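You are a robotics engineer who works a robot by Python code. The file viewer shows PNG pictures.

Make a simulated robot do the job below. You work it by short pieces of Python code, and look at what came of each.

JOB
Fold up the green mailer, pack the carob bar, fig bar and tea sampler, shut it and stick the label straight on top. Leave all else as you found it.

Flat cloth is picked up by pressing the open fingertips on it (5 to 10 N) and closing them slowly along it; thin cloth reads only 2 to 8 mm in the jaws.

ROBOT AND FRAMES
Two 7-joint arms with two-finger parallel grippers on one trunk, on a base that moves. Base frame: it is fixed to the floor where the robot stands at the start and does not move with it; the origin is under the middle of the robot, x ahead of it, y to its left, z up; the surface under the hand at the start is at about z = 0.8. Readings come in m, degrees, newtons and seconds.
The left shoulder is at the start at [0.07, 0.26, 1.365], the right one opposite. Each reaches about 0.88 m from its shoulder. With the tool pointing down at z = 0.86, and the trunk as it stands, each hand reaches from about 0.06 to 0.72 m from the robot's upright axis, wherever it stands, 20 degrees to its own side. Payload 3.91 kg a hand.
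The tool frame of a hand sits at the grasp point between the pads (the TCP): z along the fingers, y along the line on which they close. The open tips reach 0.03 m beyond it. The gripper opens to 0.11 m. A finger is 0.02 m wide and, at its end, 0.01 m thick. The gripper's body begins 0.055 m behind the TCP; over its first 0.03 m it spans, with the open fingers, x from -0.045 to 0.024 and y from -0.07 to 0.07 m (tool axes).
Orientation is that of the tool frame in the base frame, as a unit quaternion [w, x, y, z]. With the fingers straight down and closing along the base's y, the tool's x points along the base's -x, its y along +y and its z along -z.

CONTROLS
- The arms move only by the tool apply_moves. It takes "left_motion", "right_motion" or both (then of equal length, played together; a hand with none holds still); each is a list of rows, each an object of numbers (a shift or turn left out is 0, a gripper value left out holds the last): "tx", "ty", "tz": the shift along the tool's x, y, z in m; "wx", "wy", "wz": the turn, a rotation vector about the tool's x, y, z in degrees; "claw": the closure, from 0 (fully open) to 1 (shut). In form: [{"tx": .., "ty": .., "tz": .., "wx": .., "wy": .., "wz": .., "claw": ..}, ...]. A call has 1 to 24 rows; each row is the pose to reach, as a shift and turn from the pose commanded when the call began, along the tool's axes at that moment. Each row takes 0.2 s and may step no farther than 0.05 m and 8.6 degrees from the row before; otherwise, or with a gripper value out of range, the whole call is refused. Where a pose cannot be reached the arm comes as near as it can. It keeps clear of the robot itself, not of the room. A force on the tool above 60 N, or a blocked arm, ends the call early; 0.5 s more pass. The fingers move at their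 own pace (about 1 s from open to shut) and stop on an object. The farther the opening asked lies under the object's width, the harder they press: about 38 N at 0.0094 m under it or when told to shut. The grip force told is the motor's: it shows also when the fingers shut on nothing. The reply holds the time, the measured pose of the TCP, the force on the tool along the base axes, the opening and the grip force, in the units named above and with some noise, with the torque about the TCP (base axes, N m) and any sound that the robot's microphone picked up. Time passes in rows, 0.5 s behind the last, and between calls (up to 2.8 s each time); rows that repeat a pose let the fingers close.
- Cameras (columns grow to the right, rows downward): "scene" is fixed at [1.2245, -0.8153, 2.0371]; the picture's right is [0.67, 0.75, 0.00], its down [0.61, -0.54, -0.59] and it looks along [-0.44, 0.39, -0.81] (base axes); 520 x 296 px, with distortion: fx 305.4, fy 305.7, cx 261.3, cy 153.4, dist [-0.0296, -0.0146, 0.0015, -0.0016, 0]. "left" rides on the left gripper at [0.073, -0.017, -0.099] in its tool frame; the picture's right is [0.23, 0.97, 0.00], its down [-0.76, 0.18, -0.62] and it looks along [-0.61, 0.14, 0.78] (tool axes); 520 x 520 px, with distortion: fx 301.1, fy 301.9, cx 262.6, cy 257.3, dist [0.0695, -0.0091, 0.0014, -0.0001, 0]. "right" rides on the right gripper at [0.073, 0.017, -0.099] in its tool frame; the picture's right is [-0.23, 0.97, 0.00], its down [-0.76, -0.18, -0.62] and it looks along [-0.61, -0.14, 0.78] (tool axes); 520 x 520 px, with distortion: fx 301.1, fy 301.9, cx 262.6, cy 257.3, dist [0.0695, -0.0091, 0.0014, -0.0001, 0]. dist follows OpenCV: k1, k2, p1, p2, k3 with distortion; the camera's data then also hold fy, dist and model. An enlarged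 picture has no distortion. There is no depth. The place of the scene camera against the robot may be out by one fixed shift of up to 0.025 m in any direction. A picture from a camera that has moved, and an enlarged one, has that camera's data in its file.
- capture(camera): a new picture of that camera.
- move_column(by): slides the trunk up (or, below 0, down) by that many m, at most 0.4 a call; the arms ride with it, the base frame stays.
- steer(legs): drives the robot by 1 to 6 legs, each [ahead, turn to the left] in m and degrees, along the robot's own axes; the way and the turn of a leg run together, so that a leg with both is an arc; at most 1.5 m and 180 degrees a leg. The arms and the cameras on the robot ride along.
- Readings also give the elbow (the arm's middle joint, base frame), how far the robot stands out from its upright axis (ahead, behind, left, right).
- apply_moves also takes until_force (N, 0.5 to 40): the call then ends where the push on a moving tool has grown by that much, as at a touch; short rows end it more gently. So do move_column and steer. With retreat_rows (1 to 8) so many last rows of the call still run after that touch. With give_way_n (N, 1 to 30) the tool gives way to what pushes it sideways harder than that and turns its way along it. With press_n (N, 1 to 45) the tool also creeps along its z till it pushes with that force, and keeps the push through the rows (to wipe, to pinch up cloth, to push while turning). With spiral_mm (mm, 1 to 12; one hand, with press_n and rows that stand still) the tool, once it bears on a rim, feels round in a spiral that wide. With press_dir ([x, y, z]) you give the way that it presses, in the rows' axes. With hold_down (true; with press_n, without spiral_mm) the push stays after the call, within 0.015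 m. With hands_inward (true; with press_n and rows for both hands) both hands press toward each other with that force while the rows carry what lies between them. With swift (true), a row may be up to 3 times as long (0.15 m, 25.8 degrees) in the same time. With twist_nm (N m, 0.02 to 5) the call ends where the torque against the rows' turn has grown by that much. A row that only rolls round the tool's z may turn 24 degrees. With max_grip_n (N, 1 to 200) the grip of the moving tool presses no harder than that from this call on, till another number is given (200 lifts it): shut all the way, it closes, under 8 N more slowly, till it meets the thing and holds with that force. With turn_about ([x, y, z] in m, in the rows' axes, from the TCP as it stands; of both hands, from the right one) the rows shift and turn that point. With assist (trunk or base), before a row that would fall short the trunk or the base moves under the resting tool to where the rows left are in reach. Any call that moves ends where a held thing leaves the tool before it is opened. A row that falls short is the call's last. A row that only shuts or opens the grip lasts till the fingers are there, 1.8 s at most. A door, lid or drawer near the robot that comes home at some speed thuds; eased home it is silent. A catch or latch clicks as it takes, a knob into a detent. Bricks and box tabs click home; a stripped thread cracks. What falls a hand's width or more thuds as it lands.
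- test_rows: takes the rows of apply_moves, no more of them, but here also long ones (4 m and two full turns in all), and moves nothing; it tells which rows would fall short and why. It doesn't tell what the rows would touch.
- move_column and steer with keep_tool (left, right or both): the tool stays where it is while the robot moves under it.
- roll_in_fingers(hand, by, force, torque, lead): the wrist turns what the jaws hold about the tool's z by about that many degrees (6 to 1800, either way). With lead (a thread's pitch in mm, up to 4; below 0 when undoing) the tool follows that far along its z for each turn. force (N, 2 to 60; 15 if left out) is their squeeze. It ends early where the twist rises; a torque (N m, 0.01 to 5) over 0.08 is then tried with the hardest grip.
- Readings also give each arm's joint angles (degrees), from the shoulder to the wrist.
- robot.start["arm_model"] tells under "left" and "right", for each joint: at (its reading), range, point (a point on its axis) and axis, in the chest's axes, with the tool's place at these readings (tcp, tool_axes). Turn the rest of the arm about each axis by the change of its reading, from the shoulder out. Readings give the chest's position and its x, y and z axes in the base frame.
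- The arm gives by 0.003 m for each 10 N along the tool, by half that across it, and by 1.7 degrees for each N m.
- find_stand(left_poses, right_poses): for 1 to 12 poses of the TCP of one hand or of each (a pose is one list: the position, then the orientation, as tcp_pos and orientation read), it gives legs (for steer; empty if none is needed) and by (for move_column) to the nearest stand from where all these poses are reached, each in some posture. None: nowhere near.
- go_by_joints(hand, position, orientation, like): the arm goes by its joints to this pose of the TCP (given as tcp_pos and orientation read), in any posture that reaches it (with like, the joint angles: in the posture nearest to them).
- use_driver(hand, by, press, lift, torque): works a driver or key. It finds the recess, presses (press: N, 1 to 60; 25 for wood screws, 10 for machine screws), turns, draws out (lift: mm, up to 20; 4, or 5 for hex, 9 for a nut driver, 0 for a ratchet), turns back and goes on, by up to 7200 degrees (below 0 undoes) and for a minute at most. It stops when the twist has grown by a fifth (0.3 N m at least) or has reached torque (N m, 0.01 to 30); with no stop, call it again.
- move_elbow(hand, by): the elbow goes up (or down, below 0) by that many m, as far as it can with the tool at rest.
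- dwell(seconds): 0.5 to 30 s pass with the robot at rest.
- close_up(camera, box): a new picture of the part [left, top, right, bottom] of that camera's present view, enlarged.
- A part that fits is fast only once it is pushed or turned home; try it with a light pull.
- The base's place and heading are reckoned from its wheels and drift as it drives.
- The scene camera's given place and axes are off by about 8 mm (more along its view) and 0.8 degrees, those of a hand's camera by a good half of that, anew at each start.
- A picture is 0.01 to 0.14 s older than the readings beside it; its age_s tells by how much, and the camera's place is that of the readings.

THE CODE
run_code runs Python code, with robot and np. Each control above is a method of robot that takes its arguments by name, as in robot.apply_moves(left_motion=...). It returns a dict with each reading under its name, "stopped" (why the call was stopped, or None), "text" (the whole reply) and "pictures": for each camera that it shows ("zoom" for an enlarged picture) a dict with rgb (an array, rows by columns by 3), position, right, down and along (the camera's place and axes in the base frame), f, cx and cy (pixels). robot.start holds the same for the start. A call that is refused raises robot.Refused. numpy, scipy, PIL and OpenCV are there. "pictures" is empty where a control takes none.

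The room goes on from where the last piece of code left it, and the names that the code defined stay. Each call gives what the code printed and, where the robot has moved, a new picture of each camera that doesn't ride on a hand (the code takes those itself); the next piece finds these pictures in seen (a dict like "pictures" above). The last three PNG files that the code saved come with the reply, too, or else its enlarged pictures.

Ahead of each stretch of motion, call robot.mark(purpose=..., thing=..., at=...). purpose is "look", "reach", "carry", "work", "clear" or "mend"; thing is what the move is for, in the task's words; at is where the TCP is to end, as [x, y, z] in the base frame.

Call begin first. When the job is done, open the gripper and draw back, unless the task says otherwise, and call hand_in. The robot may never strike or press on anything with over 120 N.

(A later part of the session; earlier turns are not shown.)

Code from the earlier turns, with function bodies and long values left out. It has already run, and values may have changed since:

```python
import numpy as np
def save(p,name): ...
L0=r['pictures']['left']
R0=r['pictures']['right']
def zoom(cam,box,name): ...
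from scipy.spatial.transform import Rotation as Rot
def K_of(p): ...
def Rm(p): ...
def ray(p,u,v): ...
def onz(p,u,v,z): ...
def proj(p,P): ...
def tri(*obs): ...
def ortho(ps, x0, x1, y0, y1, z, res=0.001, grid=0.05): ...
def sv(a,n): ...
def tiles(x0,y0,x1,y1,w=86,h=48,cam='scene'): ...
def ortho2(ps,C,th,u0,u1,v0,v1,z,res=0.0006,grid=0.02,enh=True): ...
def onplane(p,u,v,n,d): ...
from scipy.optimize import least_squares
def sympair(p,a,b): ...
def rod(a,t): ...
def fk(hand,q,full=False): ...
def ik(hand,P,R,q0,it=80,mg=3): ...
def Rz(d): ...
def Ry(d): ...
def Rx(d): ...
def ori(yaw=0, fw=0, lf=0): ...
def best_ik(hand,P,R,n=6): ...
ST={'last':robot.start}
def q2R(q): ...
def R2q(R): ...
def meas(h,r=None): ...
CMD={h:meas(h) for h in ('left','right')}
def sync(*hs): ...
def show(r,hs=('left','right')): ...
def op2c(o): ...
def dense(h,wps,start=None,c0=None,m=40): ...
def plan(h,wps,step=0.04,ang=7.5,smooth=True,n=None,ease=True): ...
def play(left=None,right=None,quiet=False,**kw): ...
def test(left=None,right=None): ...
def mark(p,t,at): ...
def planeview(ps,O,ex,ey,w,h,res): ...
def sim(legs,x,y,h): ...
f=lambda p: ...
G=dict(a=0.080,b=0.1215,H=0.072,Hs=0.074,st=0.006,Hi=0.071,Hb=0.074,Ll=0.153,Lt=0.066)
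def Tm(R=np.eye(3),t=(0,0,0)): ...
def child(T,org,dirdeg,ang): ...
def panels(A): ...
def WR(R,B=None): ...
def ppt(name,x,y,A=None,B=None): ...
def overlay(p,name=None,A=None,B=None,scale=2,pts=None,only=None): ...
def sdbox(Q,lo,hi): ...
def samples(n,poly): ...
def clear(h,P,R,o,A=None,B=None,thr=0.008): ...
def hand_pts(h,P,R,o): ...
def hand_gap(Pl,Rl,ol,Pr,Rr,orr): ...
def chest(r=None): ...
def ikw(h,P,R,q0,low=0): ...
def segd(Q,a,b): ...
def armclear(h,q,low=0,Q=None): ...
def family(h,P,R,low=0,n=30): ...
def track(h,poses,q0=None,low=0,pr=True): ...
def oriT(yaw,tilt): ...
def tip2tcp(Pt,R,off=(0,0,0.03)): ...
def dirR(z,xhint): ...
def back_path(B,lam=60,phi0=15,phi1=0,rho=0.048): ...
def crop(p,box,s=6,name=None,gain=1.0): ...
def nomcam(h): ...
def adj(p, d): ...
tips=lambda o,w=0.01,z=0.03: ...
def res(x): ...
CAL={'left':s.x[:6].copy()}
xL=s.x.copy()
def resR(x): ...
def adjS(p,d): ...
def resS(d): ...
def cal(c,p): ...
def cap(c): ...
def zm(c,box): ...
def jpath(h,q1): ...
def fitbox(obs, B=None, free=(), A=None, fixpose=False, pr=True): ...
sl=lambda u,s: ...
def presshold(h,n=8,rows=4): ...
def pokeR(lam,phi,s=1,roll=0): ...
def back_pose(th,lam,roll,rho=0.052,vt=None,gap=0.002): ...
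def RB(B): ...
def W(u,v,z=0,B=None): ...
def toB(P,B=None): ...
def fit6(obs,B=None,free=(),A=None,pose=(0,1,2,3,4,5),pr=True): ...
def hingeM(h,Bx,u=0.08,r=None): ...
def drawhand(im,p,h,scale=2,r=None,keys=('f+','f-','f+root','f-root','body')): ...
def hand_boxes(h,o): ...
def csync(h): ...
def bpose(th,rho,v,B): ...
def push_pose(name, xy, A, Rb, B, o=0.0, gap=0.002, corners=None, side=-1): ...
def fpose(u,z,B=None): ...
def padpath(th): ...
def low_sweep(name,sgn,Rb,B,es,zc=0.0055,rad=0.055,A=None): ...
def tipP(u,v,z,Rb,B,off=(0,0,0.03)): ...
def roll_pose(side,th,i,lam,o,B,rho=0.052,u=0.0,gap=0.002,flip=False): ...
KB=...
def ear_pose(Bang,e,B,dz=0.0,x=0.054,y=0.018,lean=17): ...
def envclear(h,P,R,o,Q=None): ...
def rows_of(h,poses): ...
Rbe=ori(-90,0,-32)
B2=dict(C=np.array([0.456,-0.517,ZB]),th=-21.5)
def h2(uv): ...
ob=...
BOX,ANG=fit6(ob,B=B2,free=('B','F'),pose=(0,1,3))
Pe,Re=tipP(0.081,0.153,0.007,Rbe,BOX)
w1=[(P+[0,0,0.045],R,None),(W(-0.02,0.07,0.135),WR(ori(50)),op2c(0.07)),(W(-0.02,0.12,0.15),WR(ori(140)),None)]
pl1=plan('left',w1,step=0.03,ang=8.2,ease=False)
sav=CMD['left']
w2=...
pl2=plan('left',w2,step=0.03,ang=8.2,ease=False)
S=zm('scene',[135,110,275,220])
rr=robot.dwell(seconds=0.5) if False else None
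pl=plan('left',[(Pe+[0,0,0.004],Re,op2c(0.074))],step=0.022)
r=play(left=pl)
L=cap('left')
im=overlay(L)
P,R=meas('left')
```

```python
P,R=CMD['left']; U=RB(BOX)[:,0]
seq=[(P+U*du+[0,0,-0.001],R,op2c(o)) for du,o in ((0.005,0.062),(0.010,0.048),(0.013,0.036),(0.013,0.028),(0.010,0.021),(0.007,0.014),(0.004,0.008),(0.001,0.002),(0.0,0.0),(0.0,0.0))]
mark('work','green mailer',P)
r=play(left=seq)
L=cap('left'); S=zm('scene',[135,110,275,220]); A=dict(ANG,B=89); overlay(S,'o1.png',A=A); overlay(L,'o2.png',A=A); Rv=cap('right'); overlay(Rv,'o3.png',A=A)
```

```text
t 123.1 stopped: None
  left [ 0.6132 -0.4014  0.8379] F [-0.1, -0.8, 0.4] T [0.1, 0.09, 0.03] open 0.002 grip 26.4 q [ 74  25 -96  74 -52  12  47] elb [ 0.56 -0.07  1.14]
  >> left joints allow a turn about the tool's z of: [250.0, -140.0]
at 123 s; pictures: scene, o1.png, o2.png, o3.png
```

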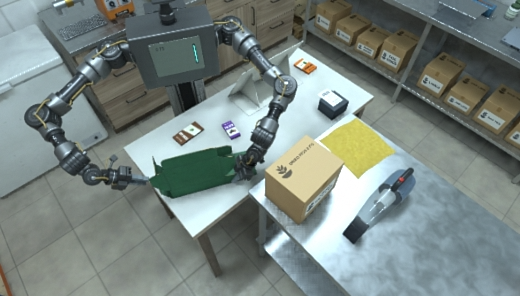

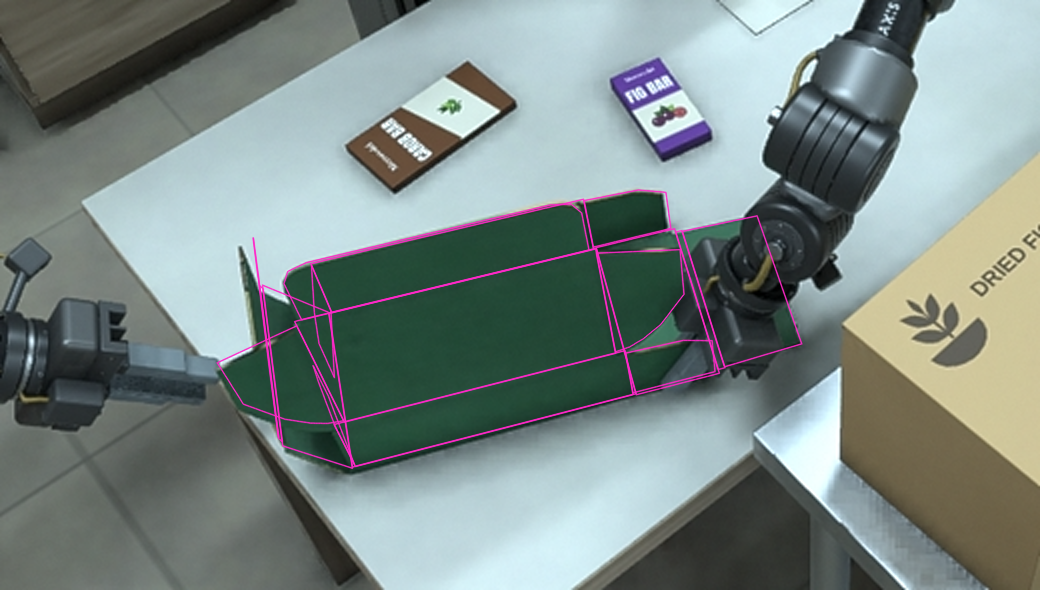

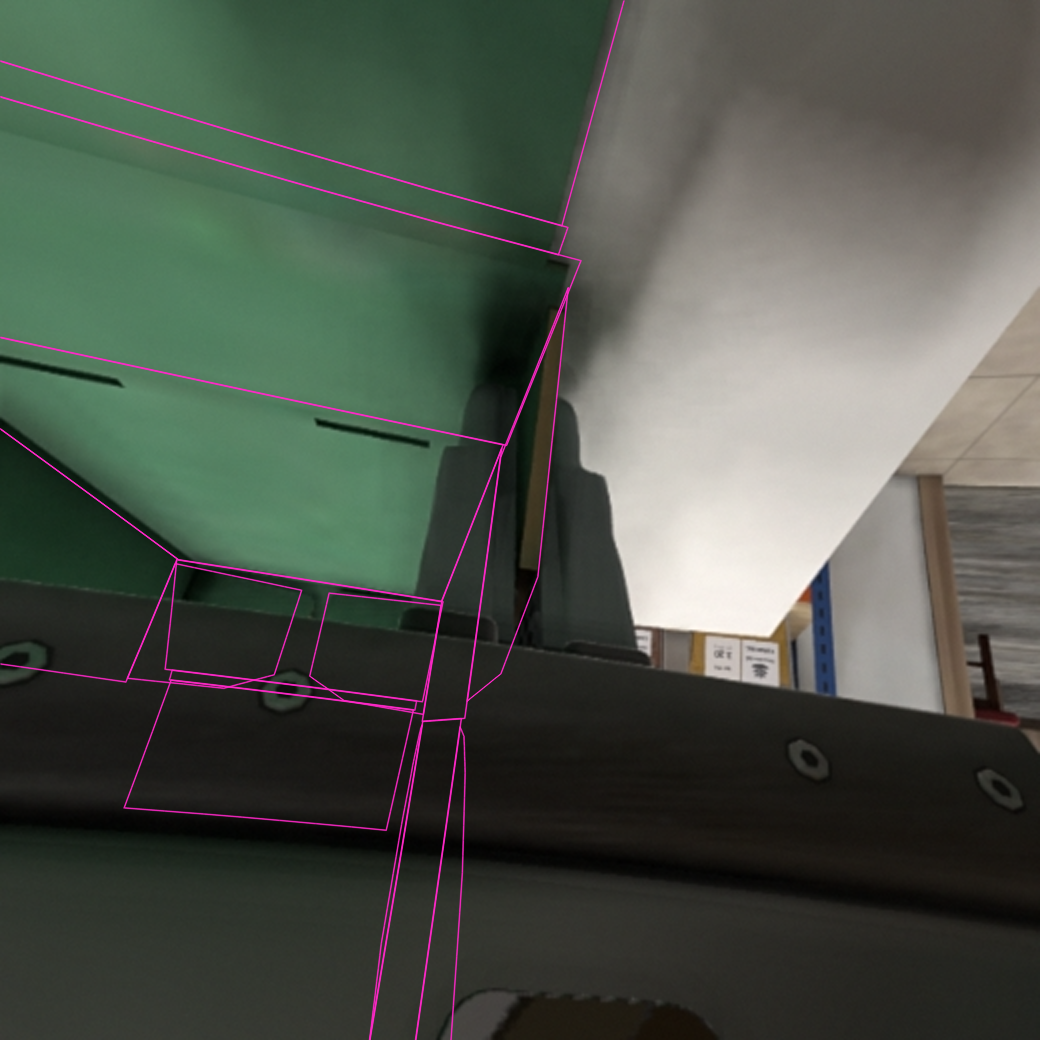

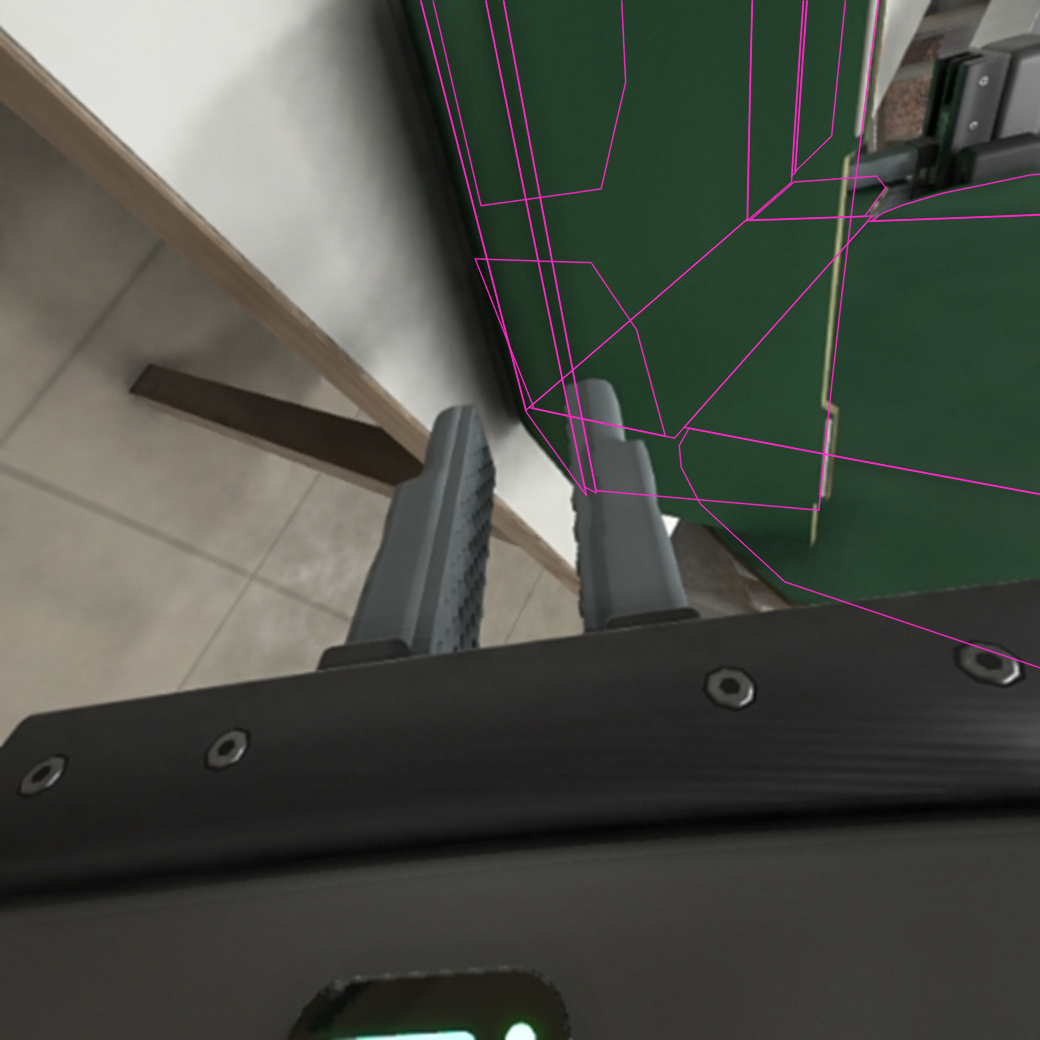

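```python
# redo the camera calibration against the stated mounting (the first reading carried 1 mm of noise)
def nomcam(h):
    s=-1 if h=='left' else 1; p=L0 if h=='left' else R0; R=meas(h,robot.start)[1]
    return dict(p,position=np.array([0.073,s*0.017,-0.099]),right=R.T@p['right'],down=R.T@p['down'],along=R.T@p['along'])
s=least_squares(res,xL,x_scale=np.r_[[.003]*3,[.01]*3,[.003]*3,1,.01,.001,.001]); print(s.x,np.abs(s.fun).max()); CAL['left']=s.x[:6].copy()
s=least_squares(resR,np.zeros(6),x_scale=[.003]*3+[.01]*3); print(s.x); CAL['right']=s.x.copy()
P,R=CMD['left']; piv=W(0.08,0.12,0); M=RB(BOX)@Rx(0.9)@Ry(2.3)@RB(BOX).T
Pn=piv+M@(P-piv)+[0,0,-0.0025]
r=play(left=[((P+Pn)/2,Rot.from_rotvec(Rot.from_matrix(M).as_rotvec()/2).as_matrix()@R,1.),(Pn,M@R,1.)])
L=cap('left'); Rv=cap('right'); S=zm('scene',[140,140,260,215])
sv(crop(S,(0,0,520,295),2,gain=1.3),'o1.png'); sv(crop(Rv,(150,0,470,320),3,gain=1.6),'o2.png'); sv(crop(L,(0,60,340,340),3,gain=1.4),'o3.png')
```

```text
[  0.0005  -0.0011   0.0048  -0.0026   0.0095   0.0024   0.513   -0.4643   0.8026 -23.2604   0.998    0.0094   0.0299] 1.9345967306646905
[-0.0011 -0.0012  0.0021  0.0009  0.0012 -0.0125]
t 123.8 stopped: None
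  left [ 0.614  -0.4022  0.8367] F [1.0, 1.3, 2.9] T [-0.73, 0.41, 0.04] open 0.002 grip 25.5 q [ 75  24 -96  71 -53  15  47] elb [ 0.57 -0.09  1.14]
  >> left joints allow a turn about the tool's z of: [250.0, -140.0]
at 124 s; pictures: scene, o1.png, o2.png, o3.png
```

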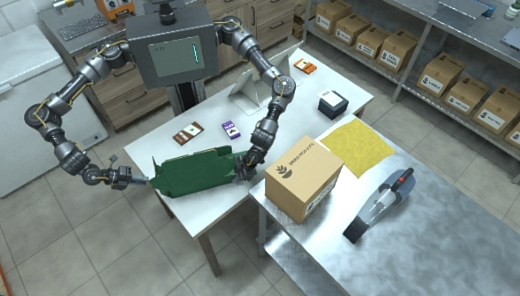

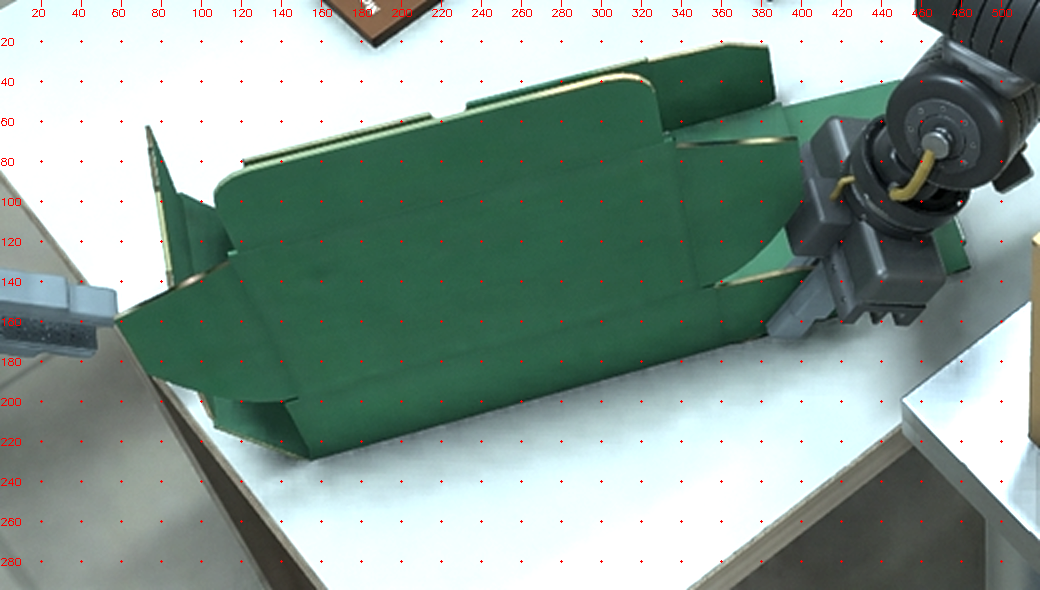

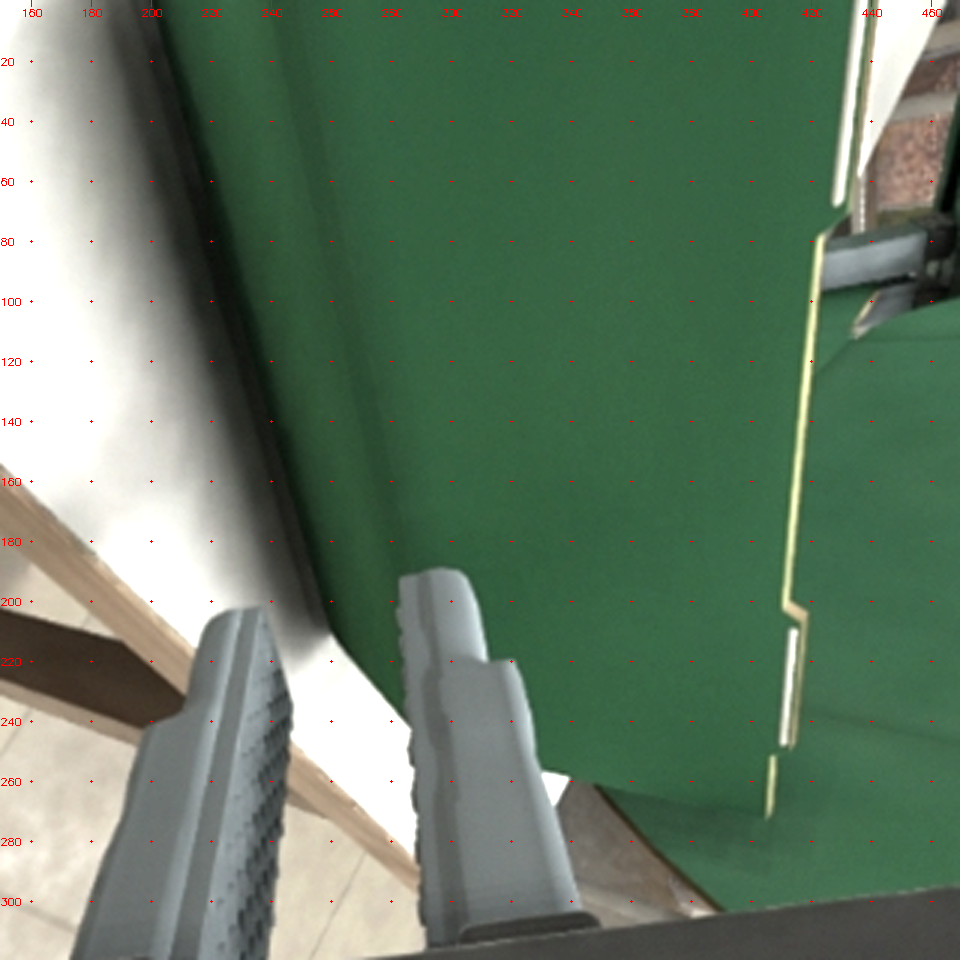

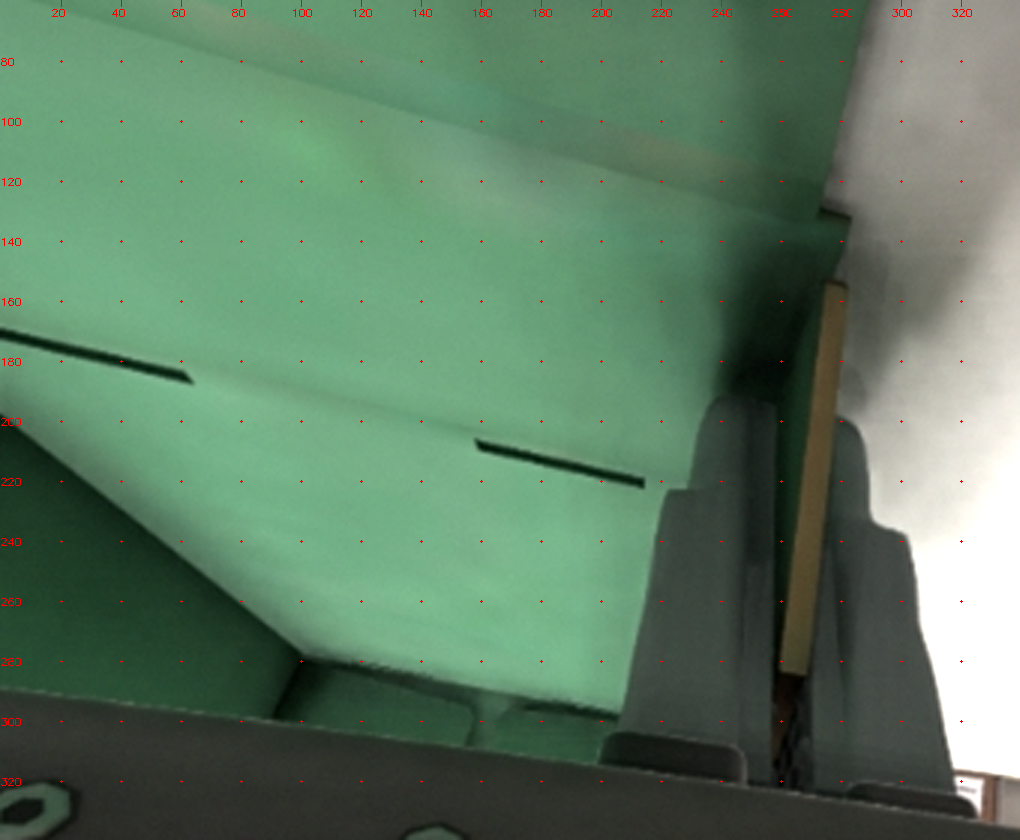

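```python
ob=[(S,'iR',(0.071,-0.073),(73,62.5)),(S,'sR',(0.074,0.081),(107,213)),(S,'base',(0.081,-0.12),(154.5,228.5)),(S,'wR',(0.063,0.125),(57,158)),(S,'wL',(0.063,-0.125),(397.5,69)),(S,'lid',(0.153,-0.111),(114,125)),(S,'lid',(0.153,0.111),(336.5,68)),(S,'eFL',(0.073,0.055),(383,23)),(S,'F',(0.072,0.119),(121.5,81)),(S,'iL',(0.071,-0.073),(484,132.5)),(S,'B',(0.073,-0.119),(143,200)),
(L,'base',sl(-0.026,1),(62.5,185.5)),(L,'base',sl(0.026,1),(158.5,207.5)),(L,'base',sl(0.058,1),(214,221)),(L,'sL',(0.074,-0.081),(283,133.5)),(L,'base',(-0.079,-0.119),(100,278))]
BOX,ANG=fit6(ob,free=('B','lid','F','sR','iR'),A=dict(ANG,B=87),pose=(0,1,3))
obr=[(Rv,'iR',(0.071,0.073),(406,272)),(Rv,'iR',(0.071,0.026),(410.5,201)),(Rv,'iR',(0.071,-0.026),(422,78)),(Rv,'base',(0.081,-0.1225),(259,210))]
BR,_=fit6(obr,B=BOX,pose=(0,1,2)); print(BOX['C']-BR['C']); P,R=meas('right'); print(toB(P+R[:,2]*0.03,BR))
```

```text
box [ 0.4735 -0.5271  0.8028] th -22.5 pitch 0.0 roll 0.0 {'B': 86.8, 'lid': 1.2, 'F': 89.0, 'sR': 58.8, 'iR': 35.4} res [-0.2 -1.1 -0.6 -0.1  2.1  1.  -0.6  0.3 -1.6 -1.7 -0.6  2.  -2.2  0.3 -1.8  0.1 -0.5  0.5 -0.7 -1.5 -0.7  0.5 -2.  -2.3  0.4 -1.3  0.3 -2.   2.2
  0.7  0.3 -1.4]
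box [ 0.4694 -0.5286  0.8006] th -22.5 pitch 0.0 roll 0.0 {} res [-1.1 -0.9  0.1  0.1  0.7 -0.1 -0.2  1.4]
[0.0041 0.0015 0.0022]
[ 0.0143 -0.2017  0.0892]
at 124 s; pictures: none, as the robot has not moved
```

```python
sync('right')
K2=[(63,36,52,0.036),(73,37,49,0.050),(82,40,46,0.064),(88,46,41,0.073),(89,56,36,0.073),(89,67,31,0.072),(89,79,26,0.070),(89,91,22,0.068),(89,102,18,0.065),(89,113,15,0.061)]
pre=roll_pose('R',58,35,53,0.026,BR,u=0.008,gap=0.014)
seq=[roll_pose('R',*k,BR,u=0.008) for k in K2]
pl=plan('right',[pre]+seq[:3],step=0.02,ease=False)
test(right=pl+seq[3:])
mark('work','green mailer',seq[-1][0])
r=play(right=pl,quiet=True); show(r)
r=play(right=seq[3:],until_force=10); show(r,['left'])
A=dict(ANG,sR=90,iR=113,eFR=90,eBR=90)
Rv=cap('right'); overlay(Rv,'o1.png',A=A,B=BR); S=zm('scene',[140,135,220,205]); im=overlay(S,A=A); sv(drawhand(im,S,'right',keys=('f+','f-')),'o2.png'); L=cap('left'); overlay(L,'o3.png',A=A)
```

```text
TEST 12 rows: every row is in reach
t 125.7 stopped: None
  left [ 0.614  -0.4022  0.8367] F [-0.7, -1.5, 4.2] T [-0.3, 0.19, 0.01] open 0.002 grip 26.1 q [ 75  24 -96  71 -53  15  47] elb [ 0.56 -0.08  1.14]
  right [ 0.4181 -0.6722  0.921 ] F [0.2, -1.3, 0.8] T [0.03, -0.01, -0.03] open 0.0641 grip 0.0 q [ 68  52 -80 100 -52  19 137] elb [ 0.11 -0.9   1.14]
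  >> right joints allow a turn about the tool's z of: [40.0, -320.0]
  !! off by right [0.     0.0021 0.0034]
t 128.8 stopped: None
  right [ 0.4363 -0.6276  0.8848] F [0.0, 0.5, 2.4] T [0.06, -0.03, 0.01] open 0.061 grip 1.1 q [ 79  33 -91 101 -71  -4 156] elb [ 0.23 -0.84  1.17]
  >> right joints allow a turn about the tool's z of: [20.0, -340.0]
t 128.8 stopped: None
  left [ 0.6139 -0.4021  0.8367] F [0.1, -1.7, 3.1] T [-0.3, 0.2, 0.03] open 0.002 grip 26.3 q [ 75  24 -96  71 -53  15  47] elb [ 0.57 -0.08  1.13]
  >> right joints allow a turn about the tool's z of: [20.0, -340.0]
at 129 s; pictures: scene, o1.png, o2.png, o3.png
```

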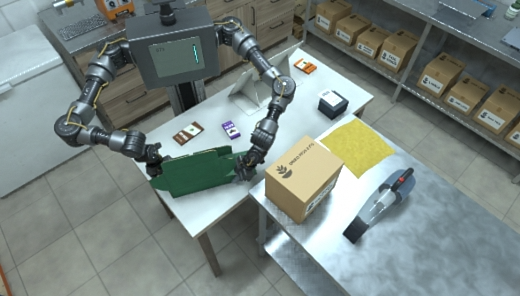

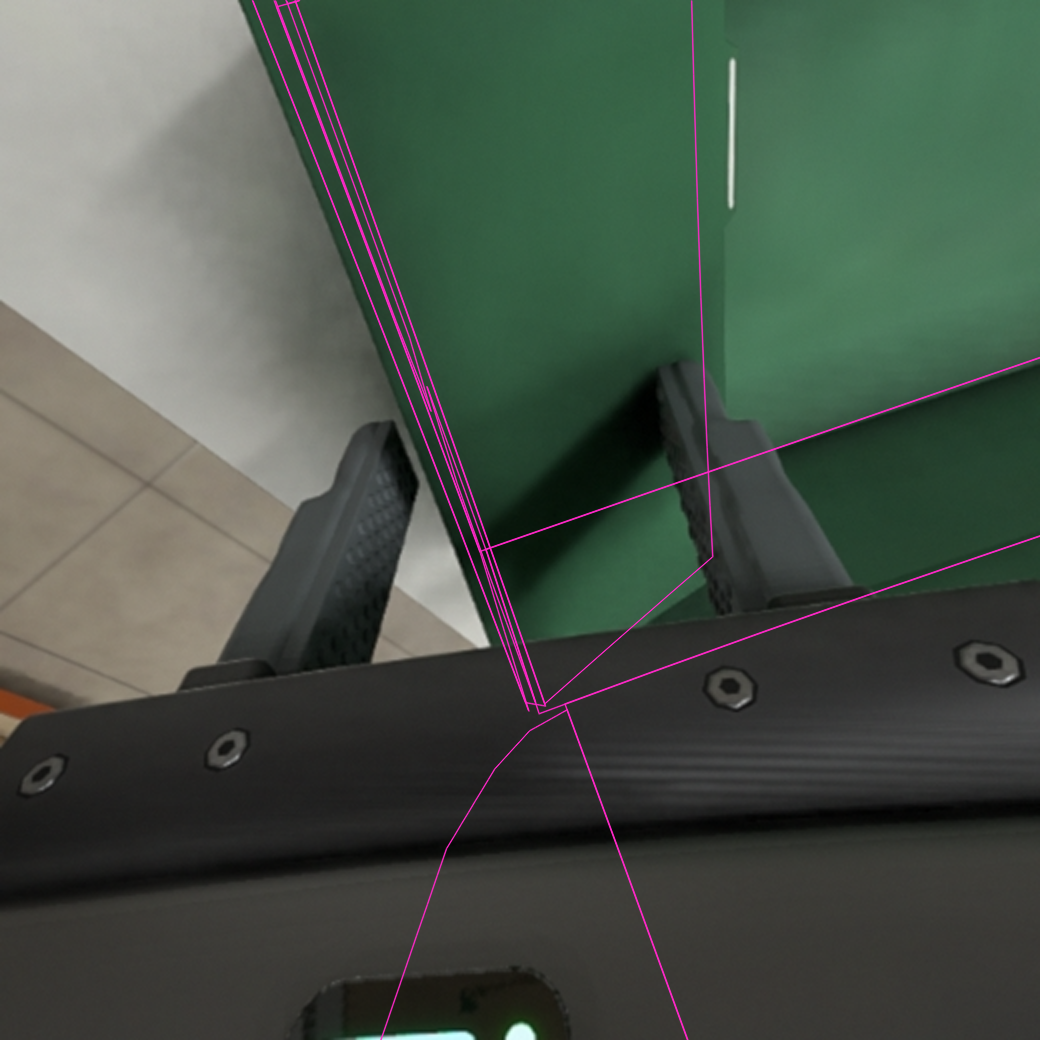

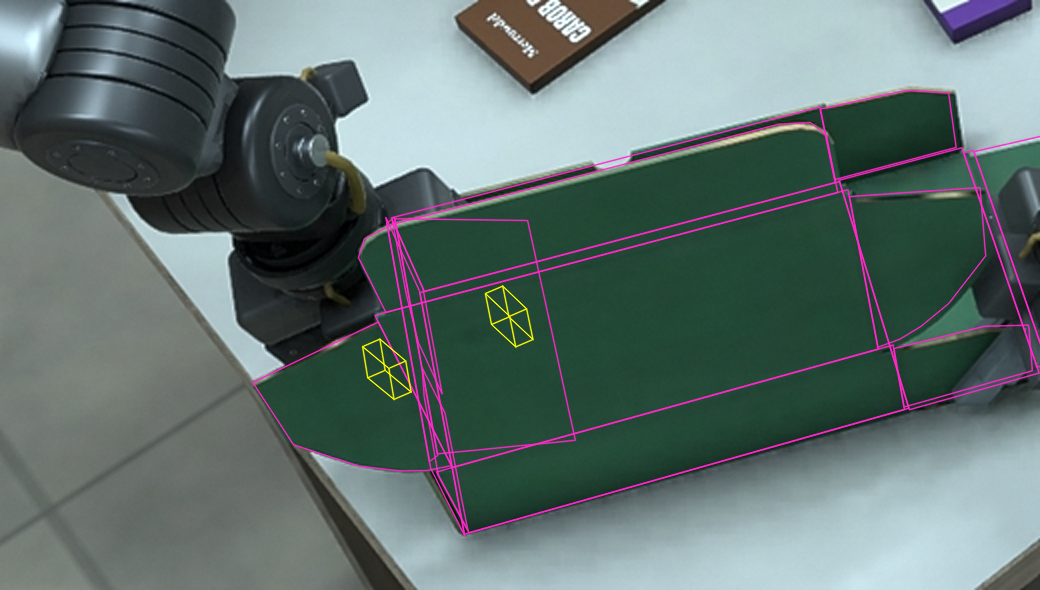

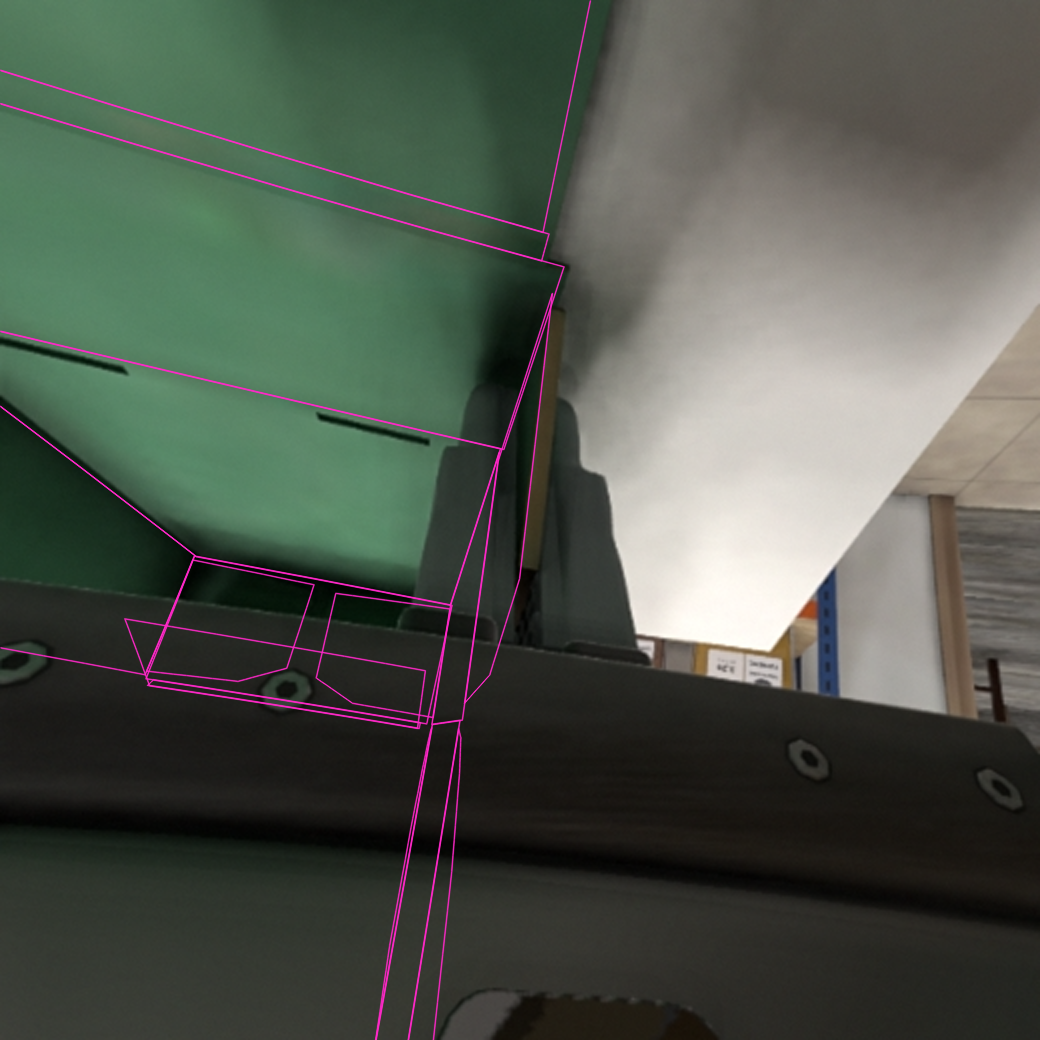

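```python
import inspect
print(G)
wps=[roll_pose('R',*k,BR,u=0.008) for k in KB[2:]]
pth=plan('right',wps)
print(len(pth))
test(right=pth)
pr=cap('right'); overlay(pr,'r.png',dict(ANG,sR=89,iR=113),BR)
pl=cap('left'); overlay(pl,'l.png',dict(ANG,sR=89,iR=113),BOX)
```

```text
{'a': 0.08, 'b': 0.1215, 'H': 0.072, 'Hs': 0.074, 'st': 0.006, 'Hi': 0.071, 'Hb': 0.074, 'Ll': 0.153, 'Lt': 0.066}
4
TEST 4 rows: every row is in reach
at 129 s; pictures: scene, r.png, l.png
```

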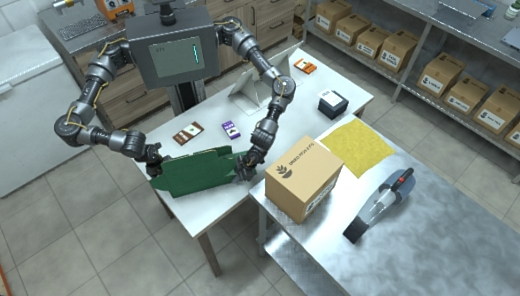

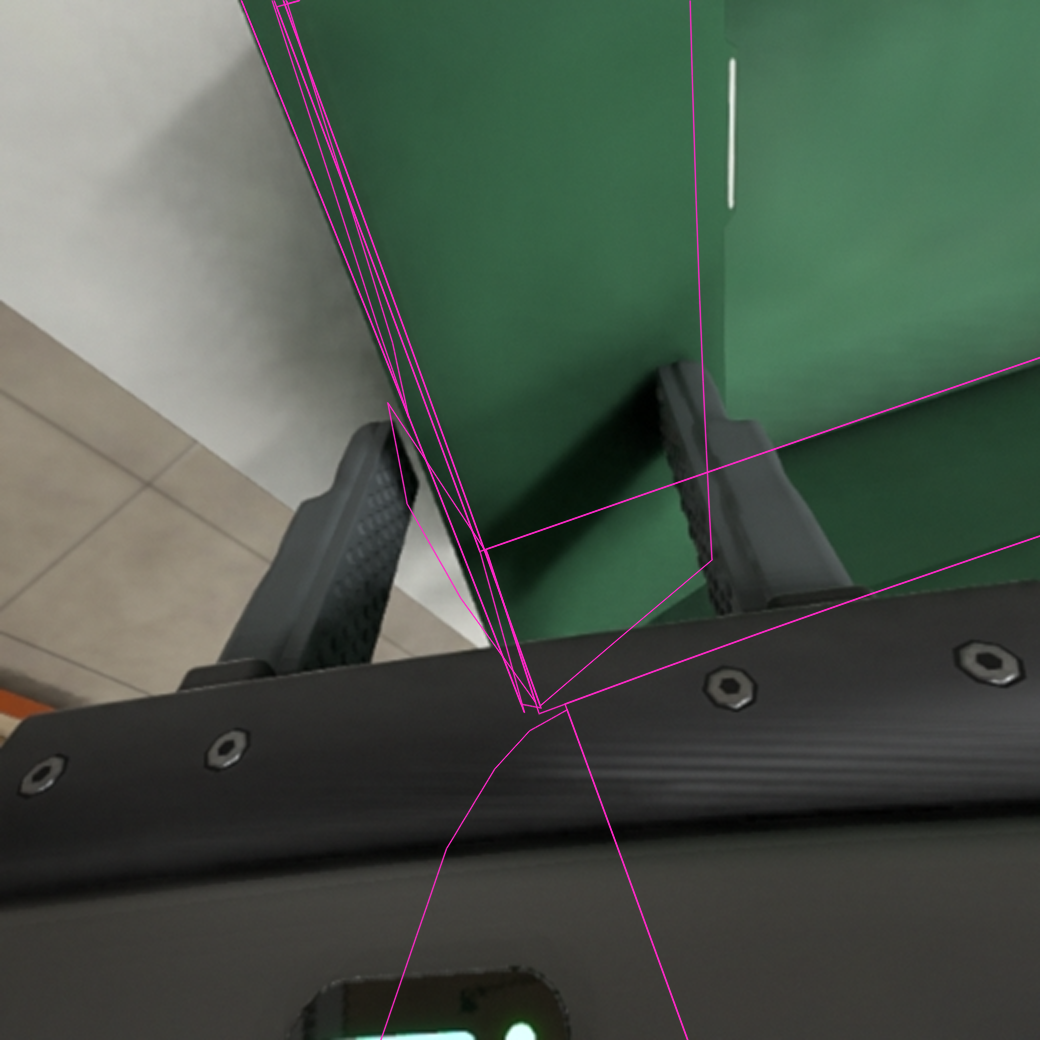

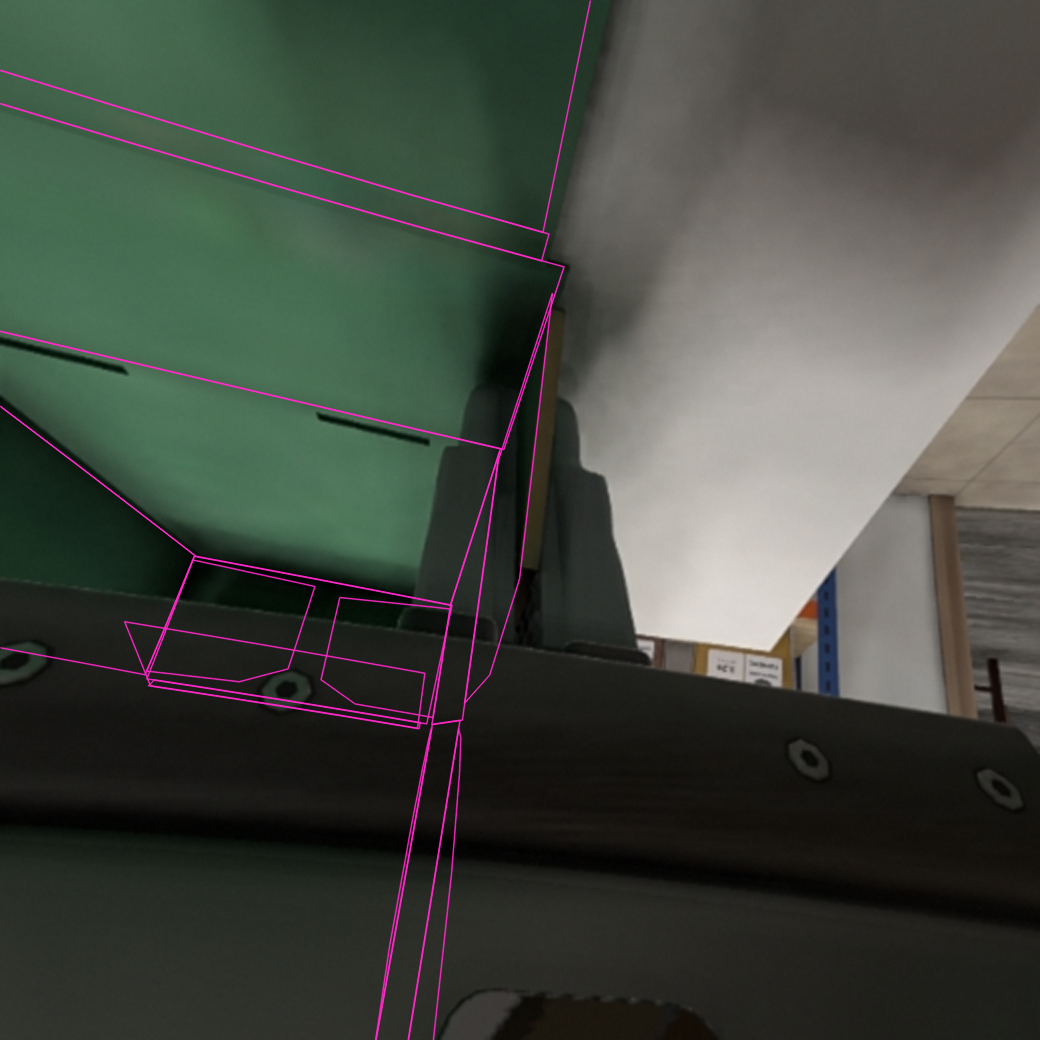

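```python
wps=[roll_pose('R',*k,BR,u=0.008) for k in KB[2:6]]
pth=plan('right',wps,step=0.008,ang=2.5,ease=False)
print(len(pth))
mark('work','green mailer: right side panel',wps[-1][0])
r=play(right=pth,until_force=10)
show(r,['left'])
pr=cap('right'); overlay(pr,'r.png',dict(ANG,sR=89,iR=160),BR)
```

```text
6
  !! off by right [-0.0005  0.0018  0.0057]
t 130.6 stopped: None
  right [ 0.4333 -0.6338  0.8631] F [2.6, 1.6, 1.9] T [0.07, -0.08, -0.01] open 0.0303 grip 1.1 q [  84   25 -102   97  -74   -6  162] elb [ 0.27 -0.81  1.19]
  >> right joints allow a turn about the tool's z of: [10.0, -340.0]
t 130.6 stopped: None
  left [ 0.6138 -0.402   0.8367] F [0.1, -1.2, 5.2] T [-0.31, 0.23, 0.01] open 0.002 grip 26.2 q [ 75  24 -96  71 -53  15  47] elb [ 0.57 -0.08  1.14]
  >> right joints allow a turn about the tool's z of: [10.0, -340.0]
at 131 s; pictures: scene, r.png
```

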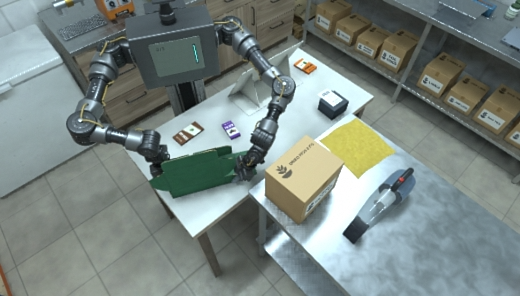

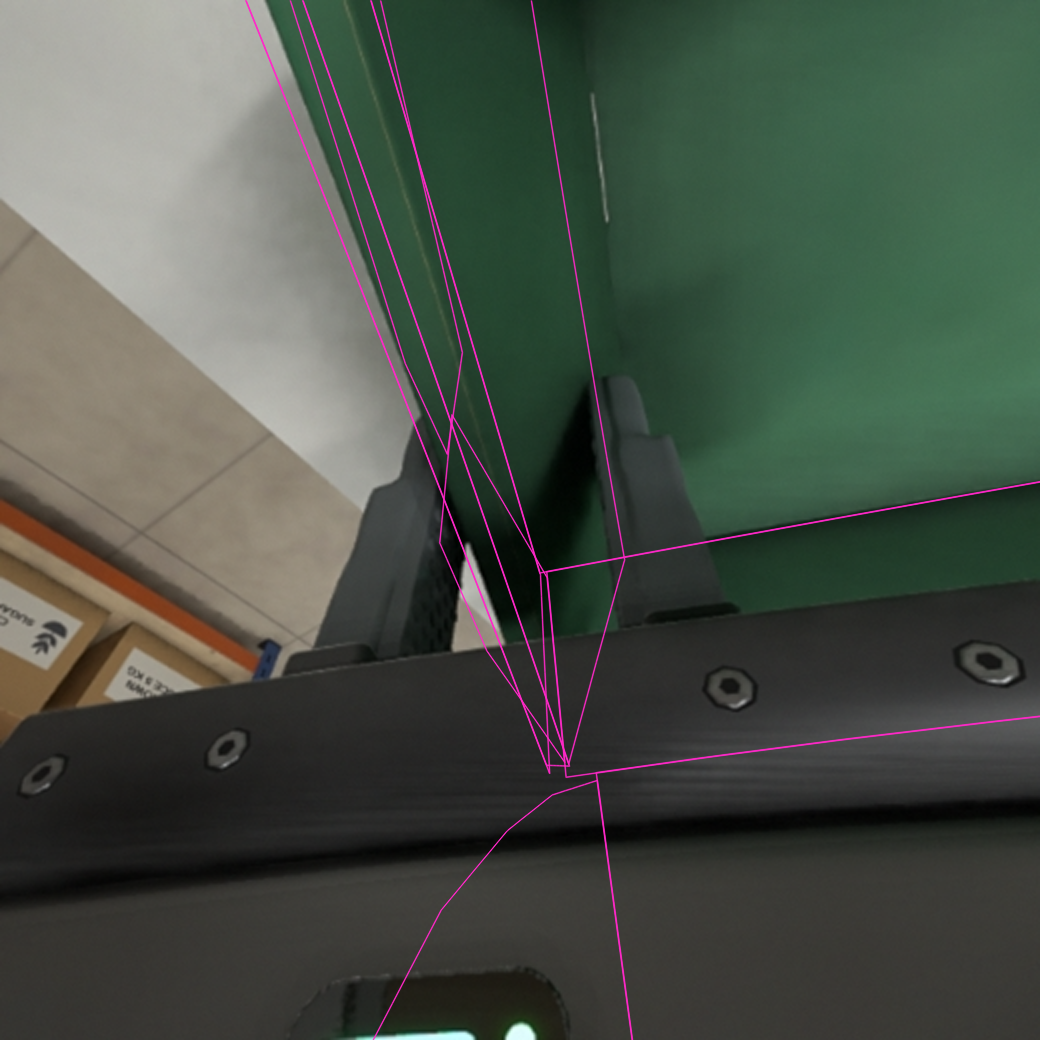

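```python
w1=roll_pose('R',*KB[6],BR,u=0.008)
print(toB(w1[0],BR), toB(meas('right')[0],BR))
Pf,Rf=tipP(0.008,-0.1175,0.022,ori(0),BR)
wps=[w1,(Pf,Rf,op2c(0.012))]
pth=plan('right',wps,step=0.006,ang=2.5,ease=False)
print(len(pth))
mark('work','green mailer: right side panel',Pf)
r=play(right=pth+[(Pf,Rf,1.0)],until_force=12)
show(r,['left'])
pr=cap('right'); overlay(pr,'r.png',dict(ANG,sR=90,iR=180),BR)
pl=cap('left'); overlay(pl,'l.png',dict(ANG,sR=90,iR=180),BOX)
```

```text
[ 0.008  -0.1146  0.0542] [ 0.0068 -0.111   0.0625]
2
t 131.8 stopped: stopped in row 3 (right hand): the force on the tool changed by as much as was asked; the commanded pose now lies on the row's line, as far along as the tool got
  right [ 0.4331 -0.6359  0.862 ] F [-1.3, -2.3, 4.3] T [0.43, -0.11, 0.01] open 0.0187 grip 37.7 q [  84   25 -103   97  -73   -7  161] elb [ 0.27 -0.8   1.2 ]
  >> right joints allow a turn about the tool's z of: [10.0, -340.0] | stopped in row 3 (right hand): the force on the tool changed by as much as was asked; the commanded pose now lies on the row's line, as far along as the tool got
t 131.8 stopped: stopped in row 3 (right hand): the force on the tool changed by as much as was asked; the commanded pose now lies on the row's line, as far along as the tool got
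  left [ 0.6143 -0.4021  0.8366] F [0.1, 1.4, 0.9] T [0.04, 0.11, 0.02] open 0.002 grip 26.1 q [ 74  24 -96  70 -53  15  47] elb [ 0.57 -0.08  1.14]
  >> right joints allow a turn about the tool's z of: [10.0, -340.0] | stopped in row 3 (right hand): the force on the tool changed by as much as was asked; the commanded pose now lies on the row's line, as far along as the tool got
at 132 s; pictures: scene, r.png, l.png
```

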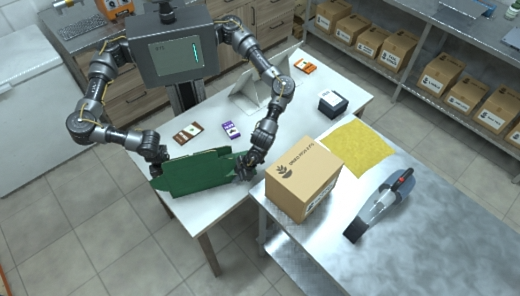

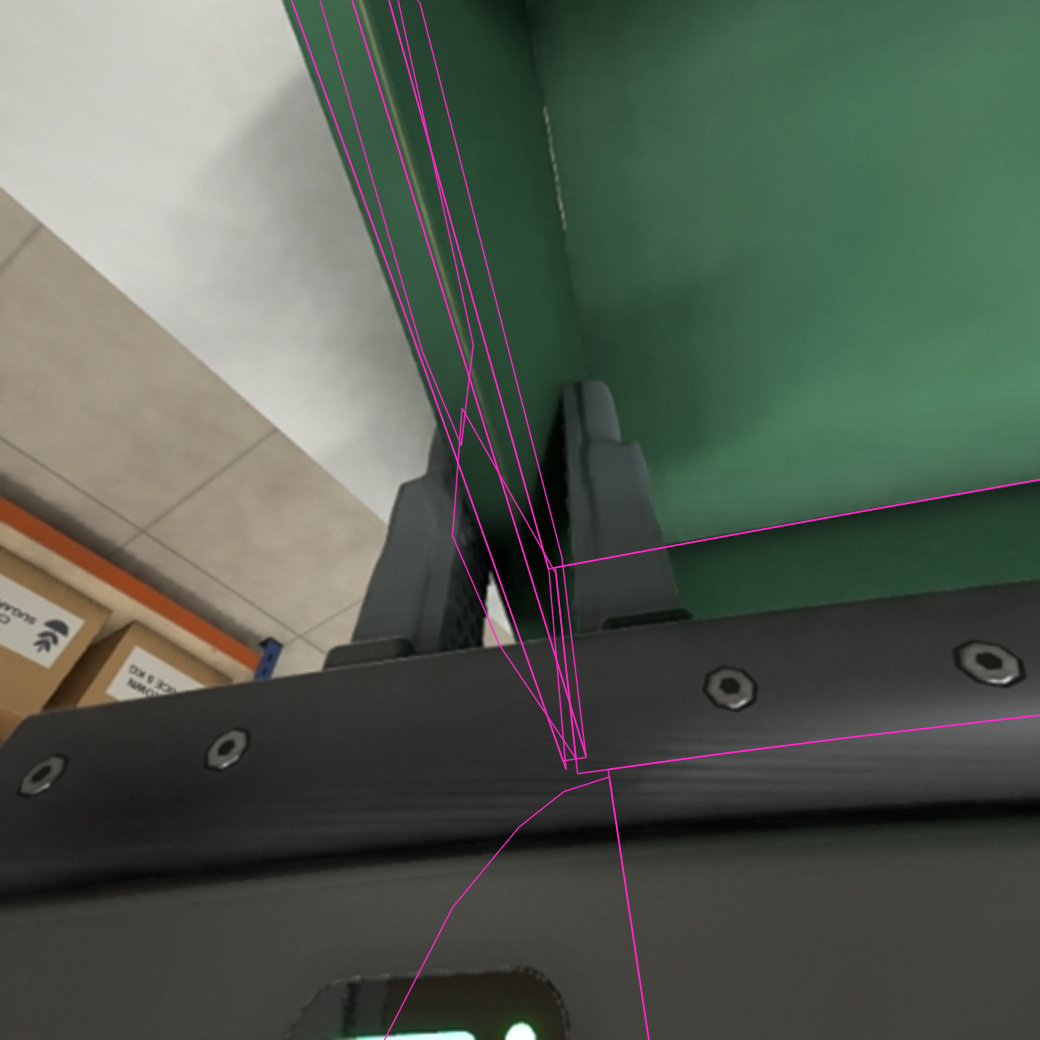

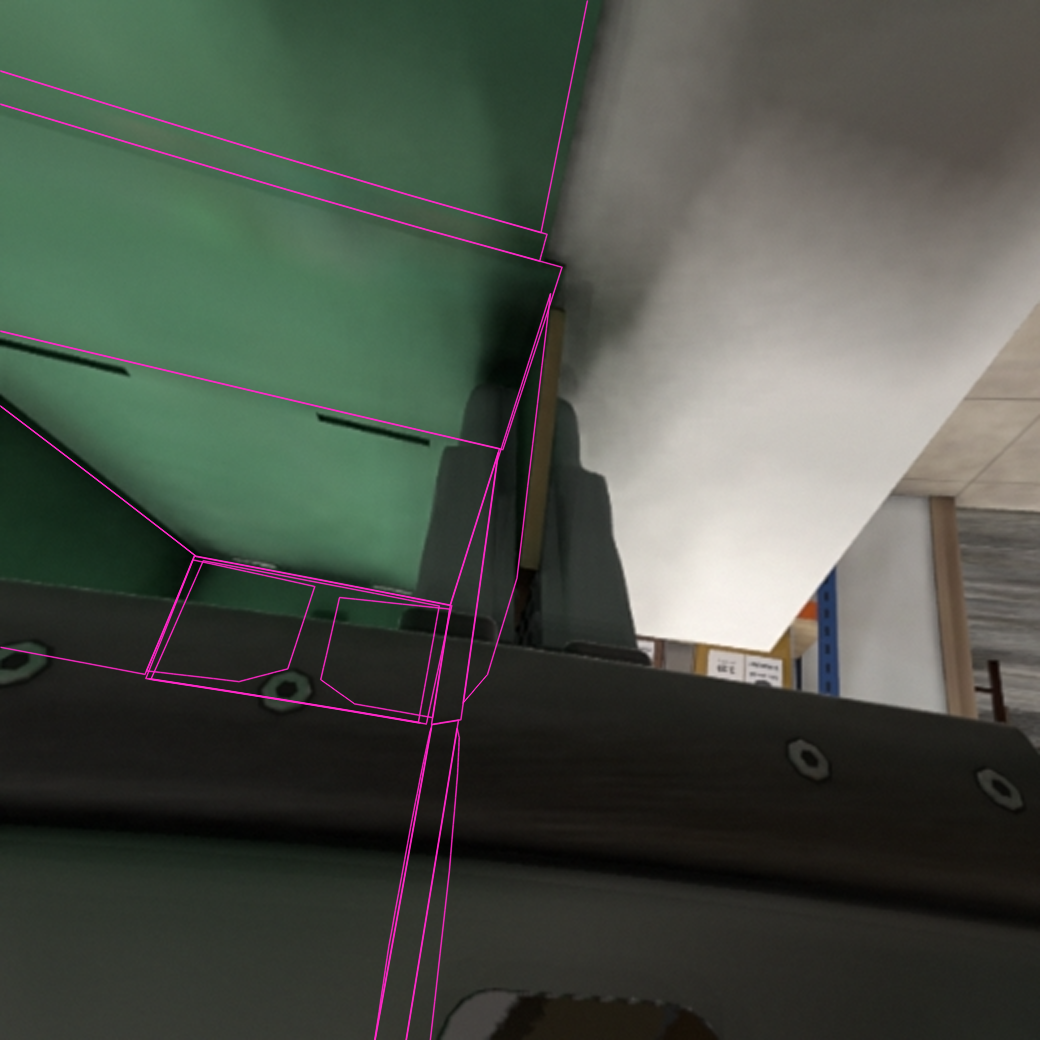

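```python
z1=zm('right',[200,0,350,150]); sv(z1['rgb'],'z1.png')
z2=zm('left',[90,240,230,340]); sv(z2['rgb'],'z2.png')
z3=zm('scene',[130,130,210,200]); sv(z3['rgb'],'z3.png')
print(z1['rgb'].shape, toB(meas('right')[0],BR), np.degrees(Rot.from_matrix(RB(BR).T@meas('right')[1]@ori(0).T).as_rotvec()))
print(ST['last']['text'])
```

```text
(520, 520, 3) [ 0.0074 -0.113   0.0614] [ 2.0903  0.0649 -0.3608]
clock: 131.8
left_tcp_pos: [0.6143, -0.4021, 0.8366]
left_orientation: [0.129, 0.802, 0.53, -0.244]
left_contact_force: [0.1, 1.4, 0.9]
left_torque: [0.04, 0.11, 0.02]
left_opening: 0.002
left_finger_force: 26.1
left_joint angles: [74.4, 23.7, -96.1, 70.3, -53.0, 15.3, 46.6]
left_elbow: [0.5658, -0.0837, 1.1363]
right_tcp_pos: [0.4331, -0.6359, 0.862]
right_orientation: [0.003, 0.198, 0.98, 0.018]
right_contact_force: [-1.3, -2.3, 4.3]
right_torque: [0.43, -0.11, 0.01]
right_opening: 0.0187
right_finger_force: 37.7
right_joint angles: [83.6, 25.1, -103.0, 96.7, -73.1, -6.6, 161.2]
right_elbow: [0.2733, -0.8045, 1.1951]
right joints allow a turn about the tool's z of: [10.0, -340.0]
trunk travel left (down, up): [-0.749, 0.191]
robot x, y, heading: [0.0338, -0.2797, -22.8]
stands out: [0.65, 0.284, 0.459, 0.464]
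chest position: [0.0335, -0.2796, 1.2391]
chest axes: [[0.9225, -0.386, 0.0003], [0.386, 0.9225, -0.0003], [-0.0001, 0.0004, 1.0]]
stopped in row 3 (right hand): the force on the tool changed by as much as was asked; the commanded pose now lies on the row's line, as far along as the tool got
at 132 s; pictures: z1.png, z2.png, z3.png
```

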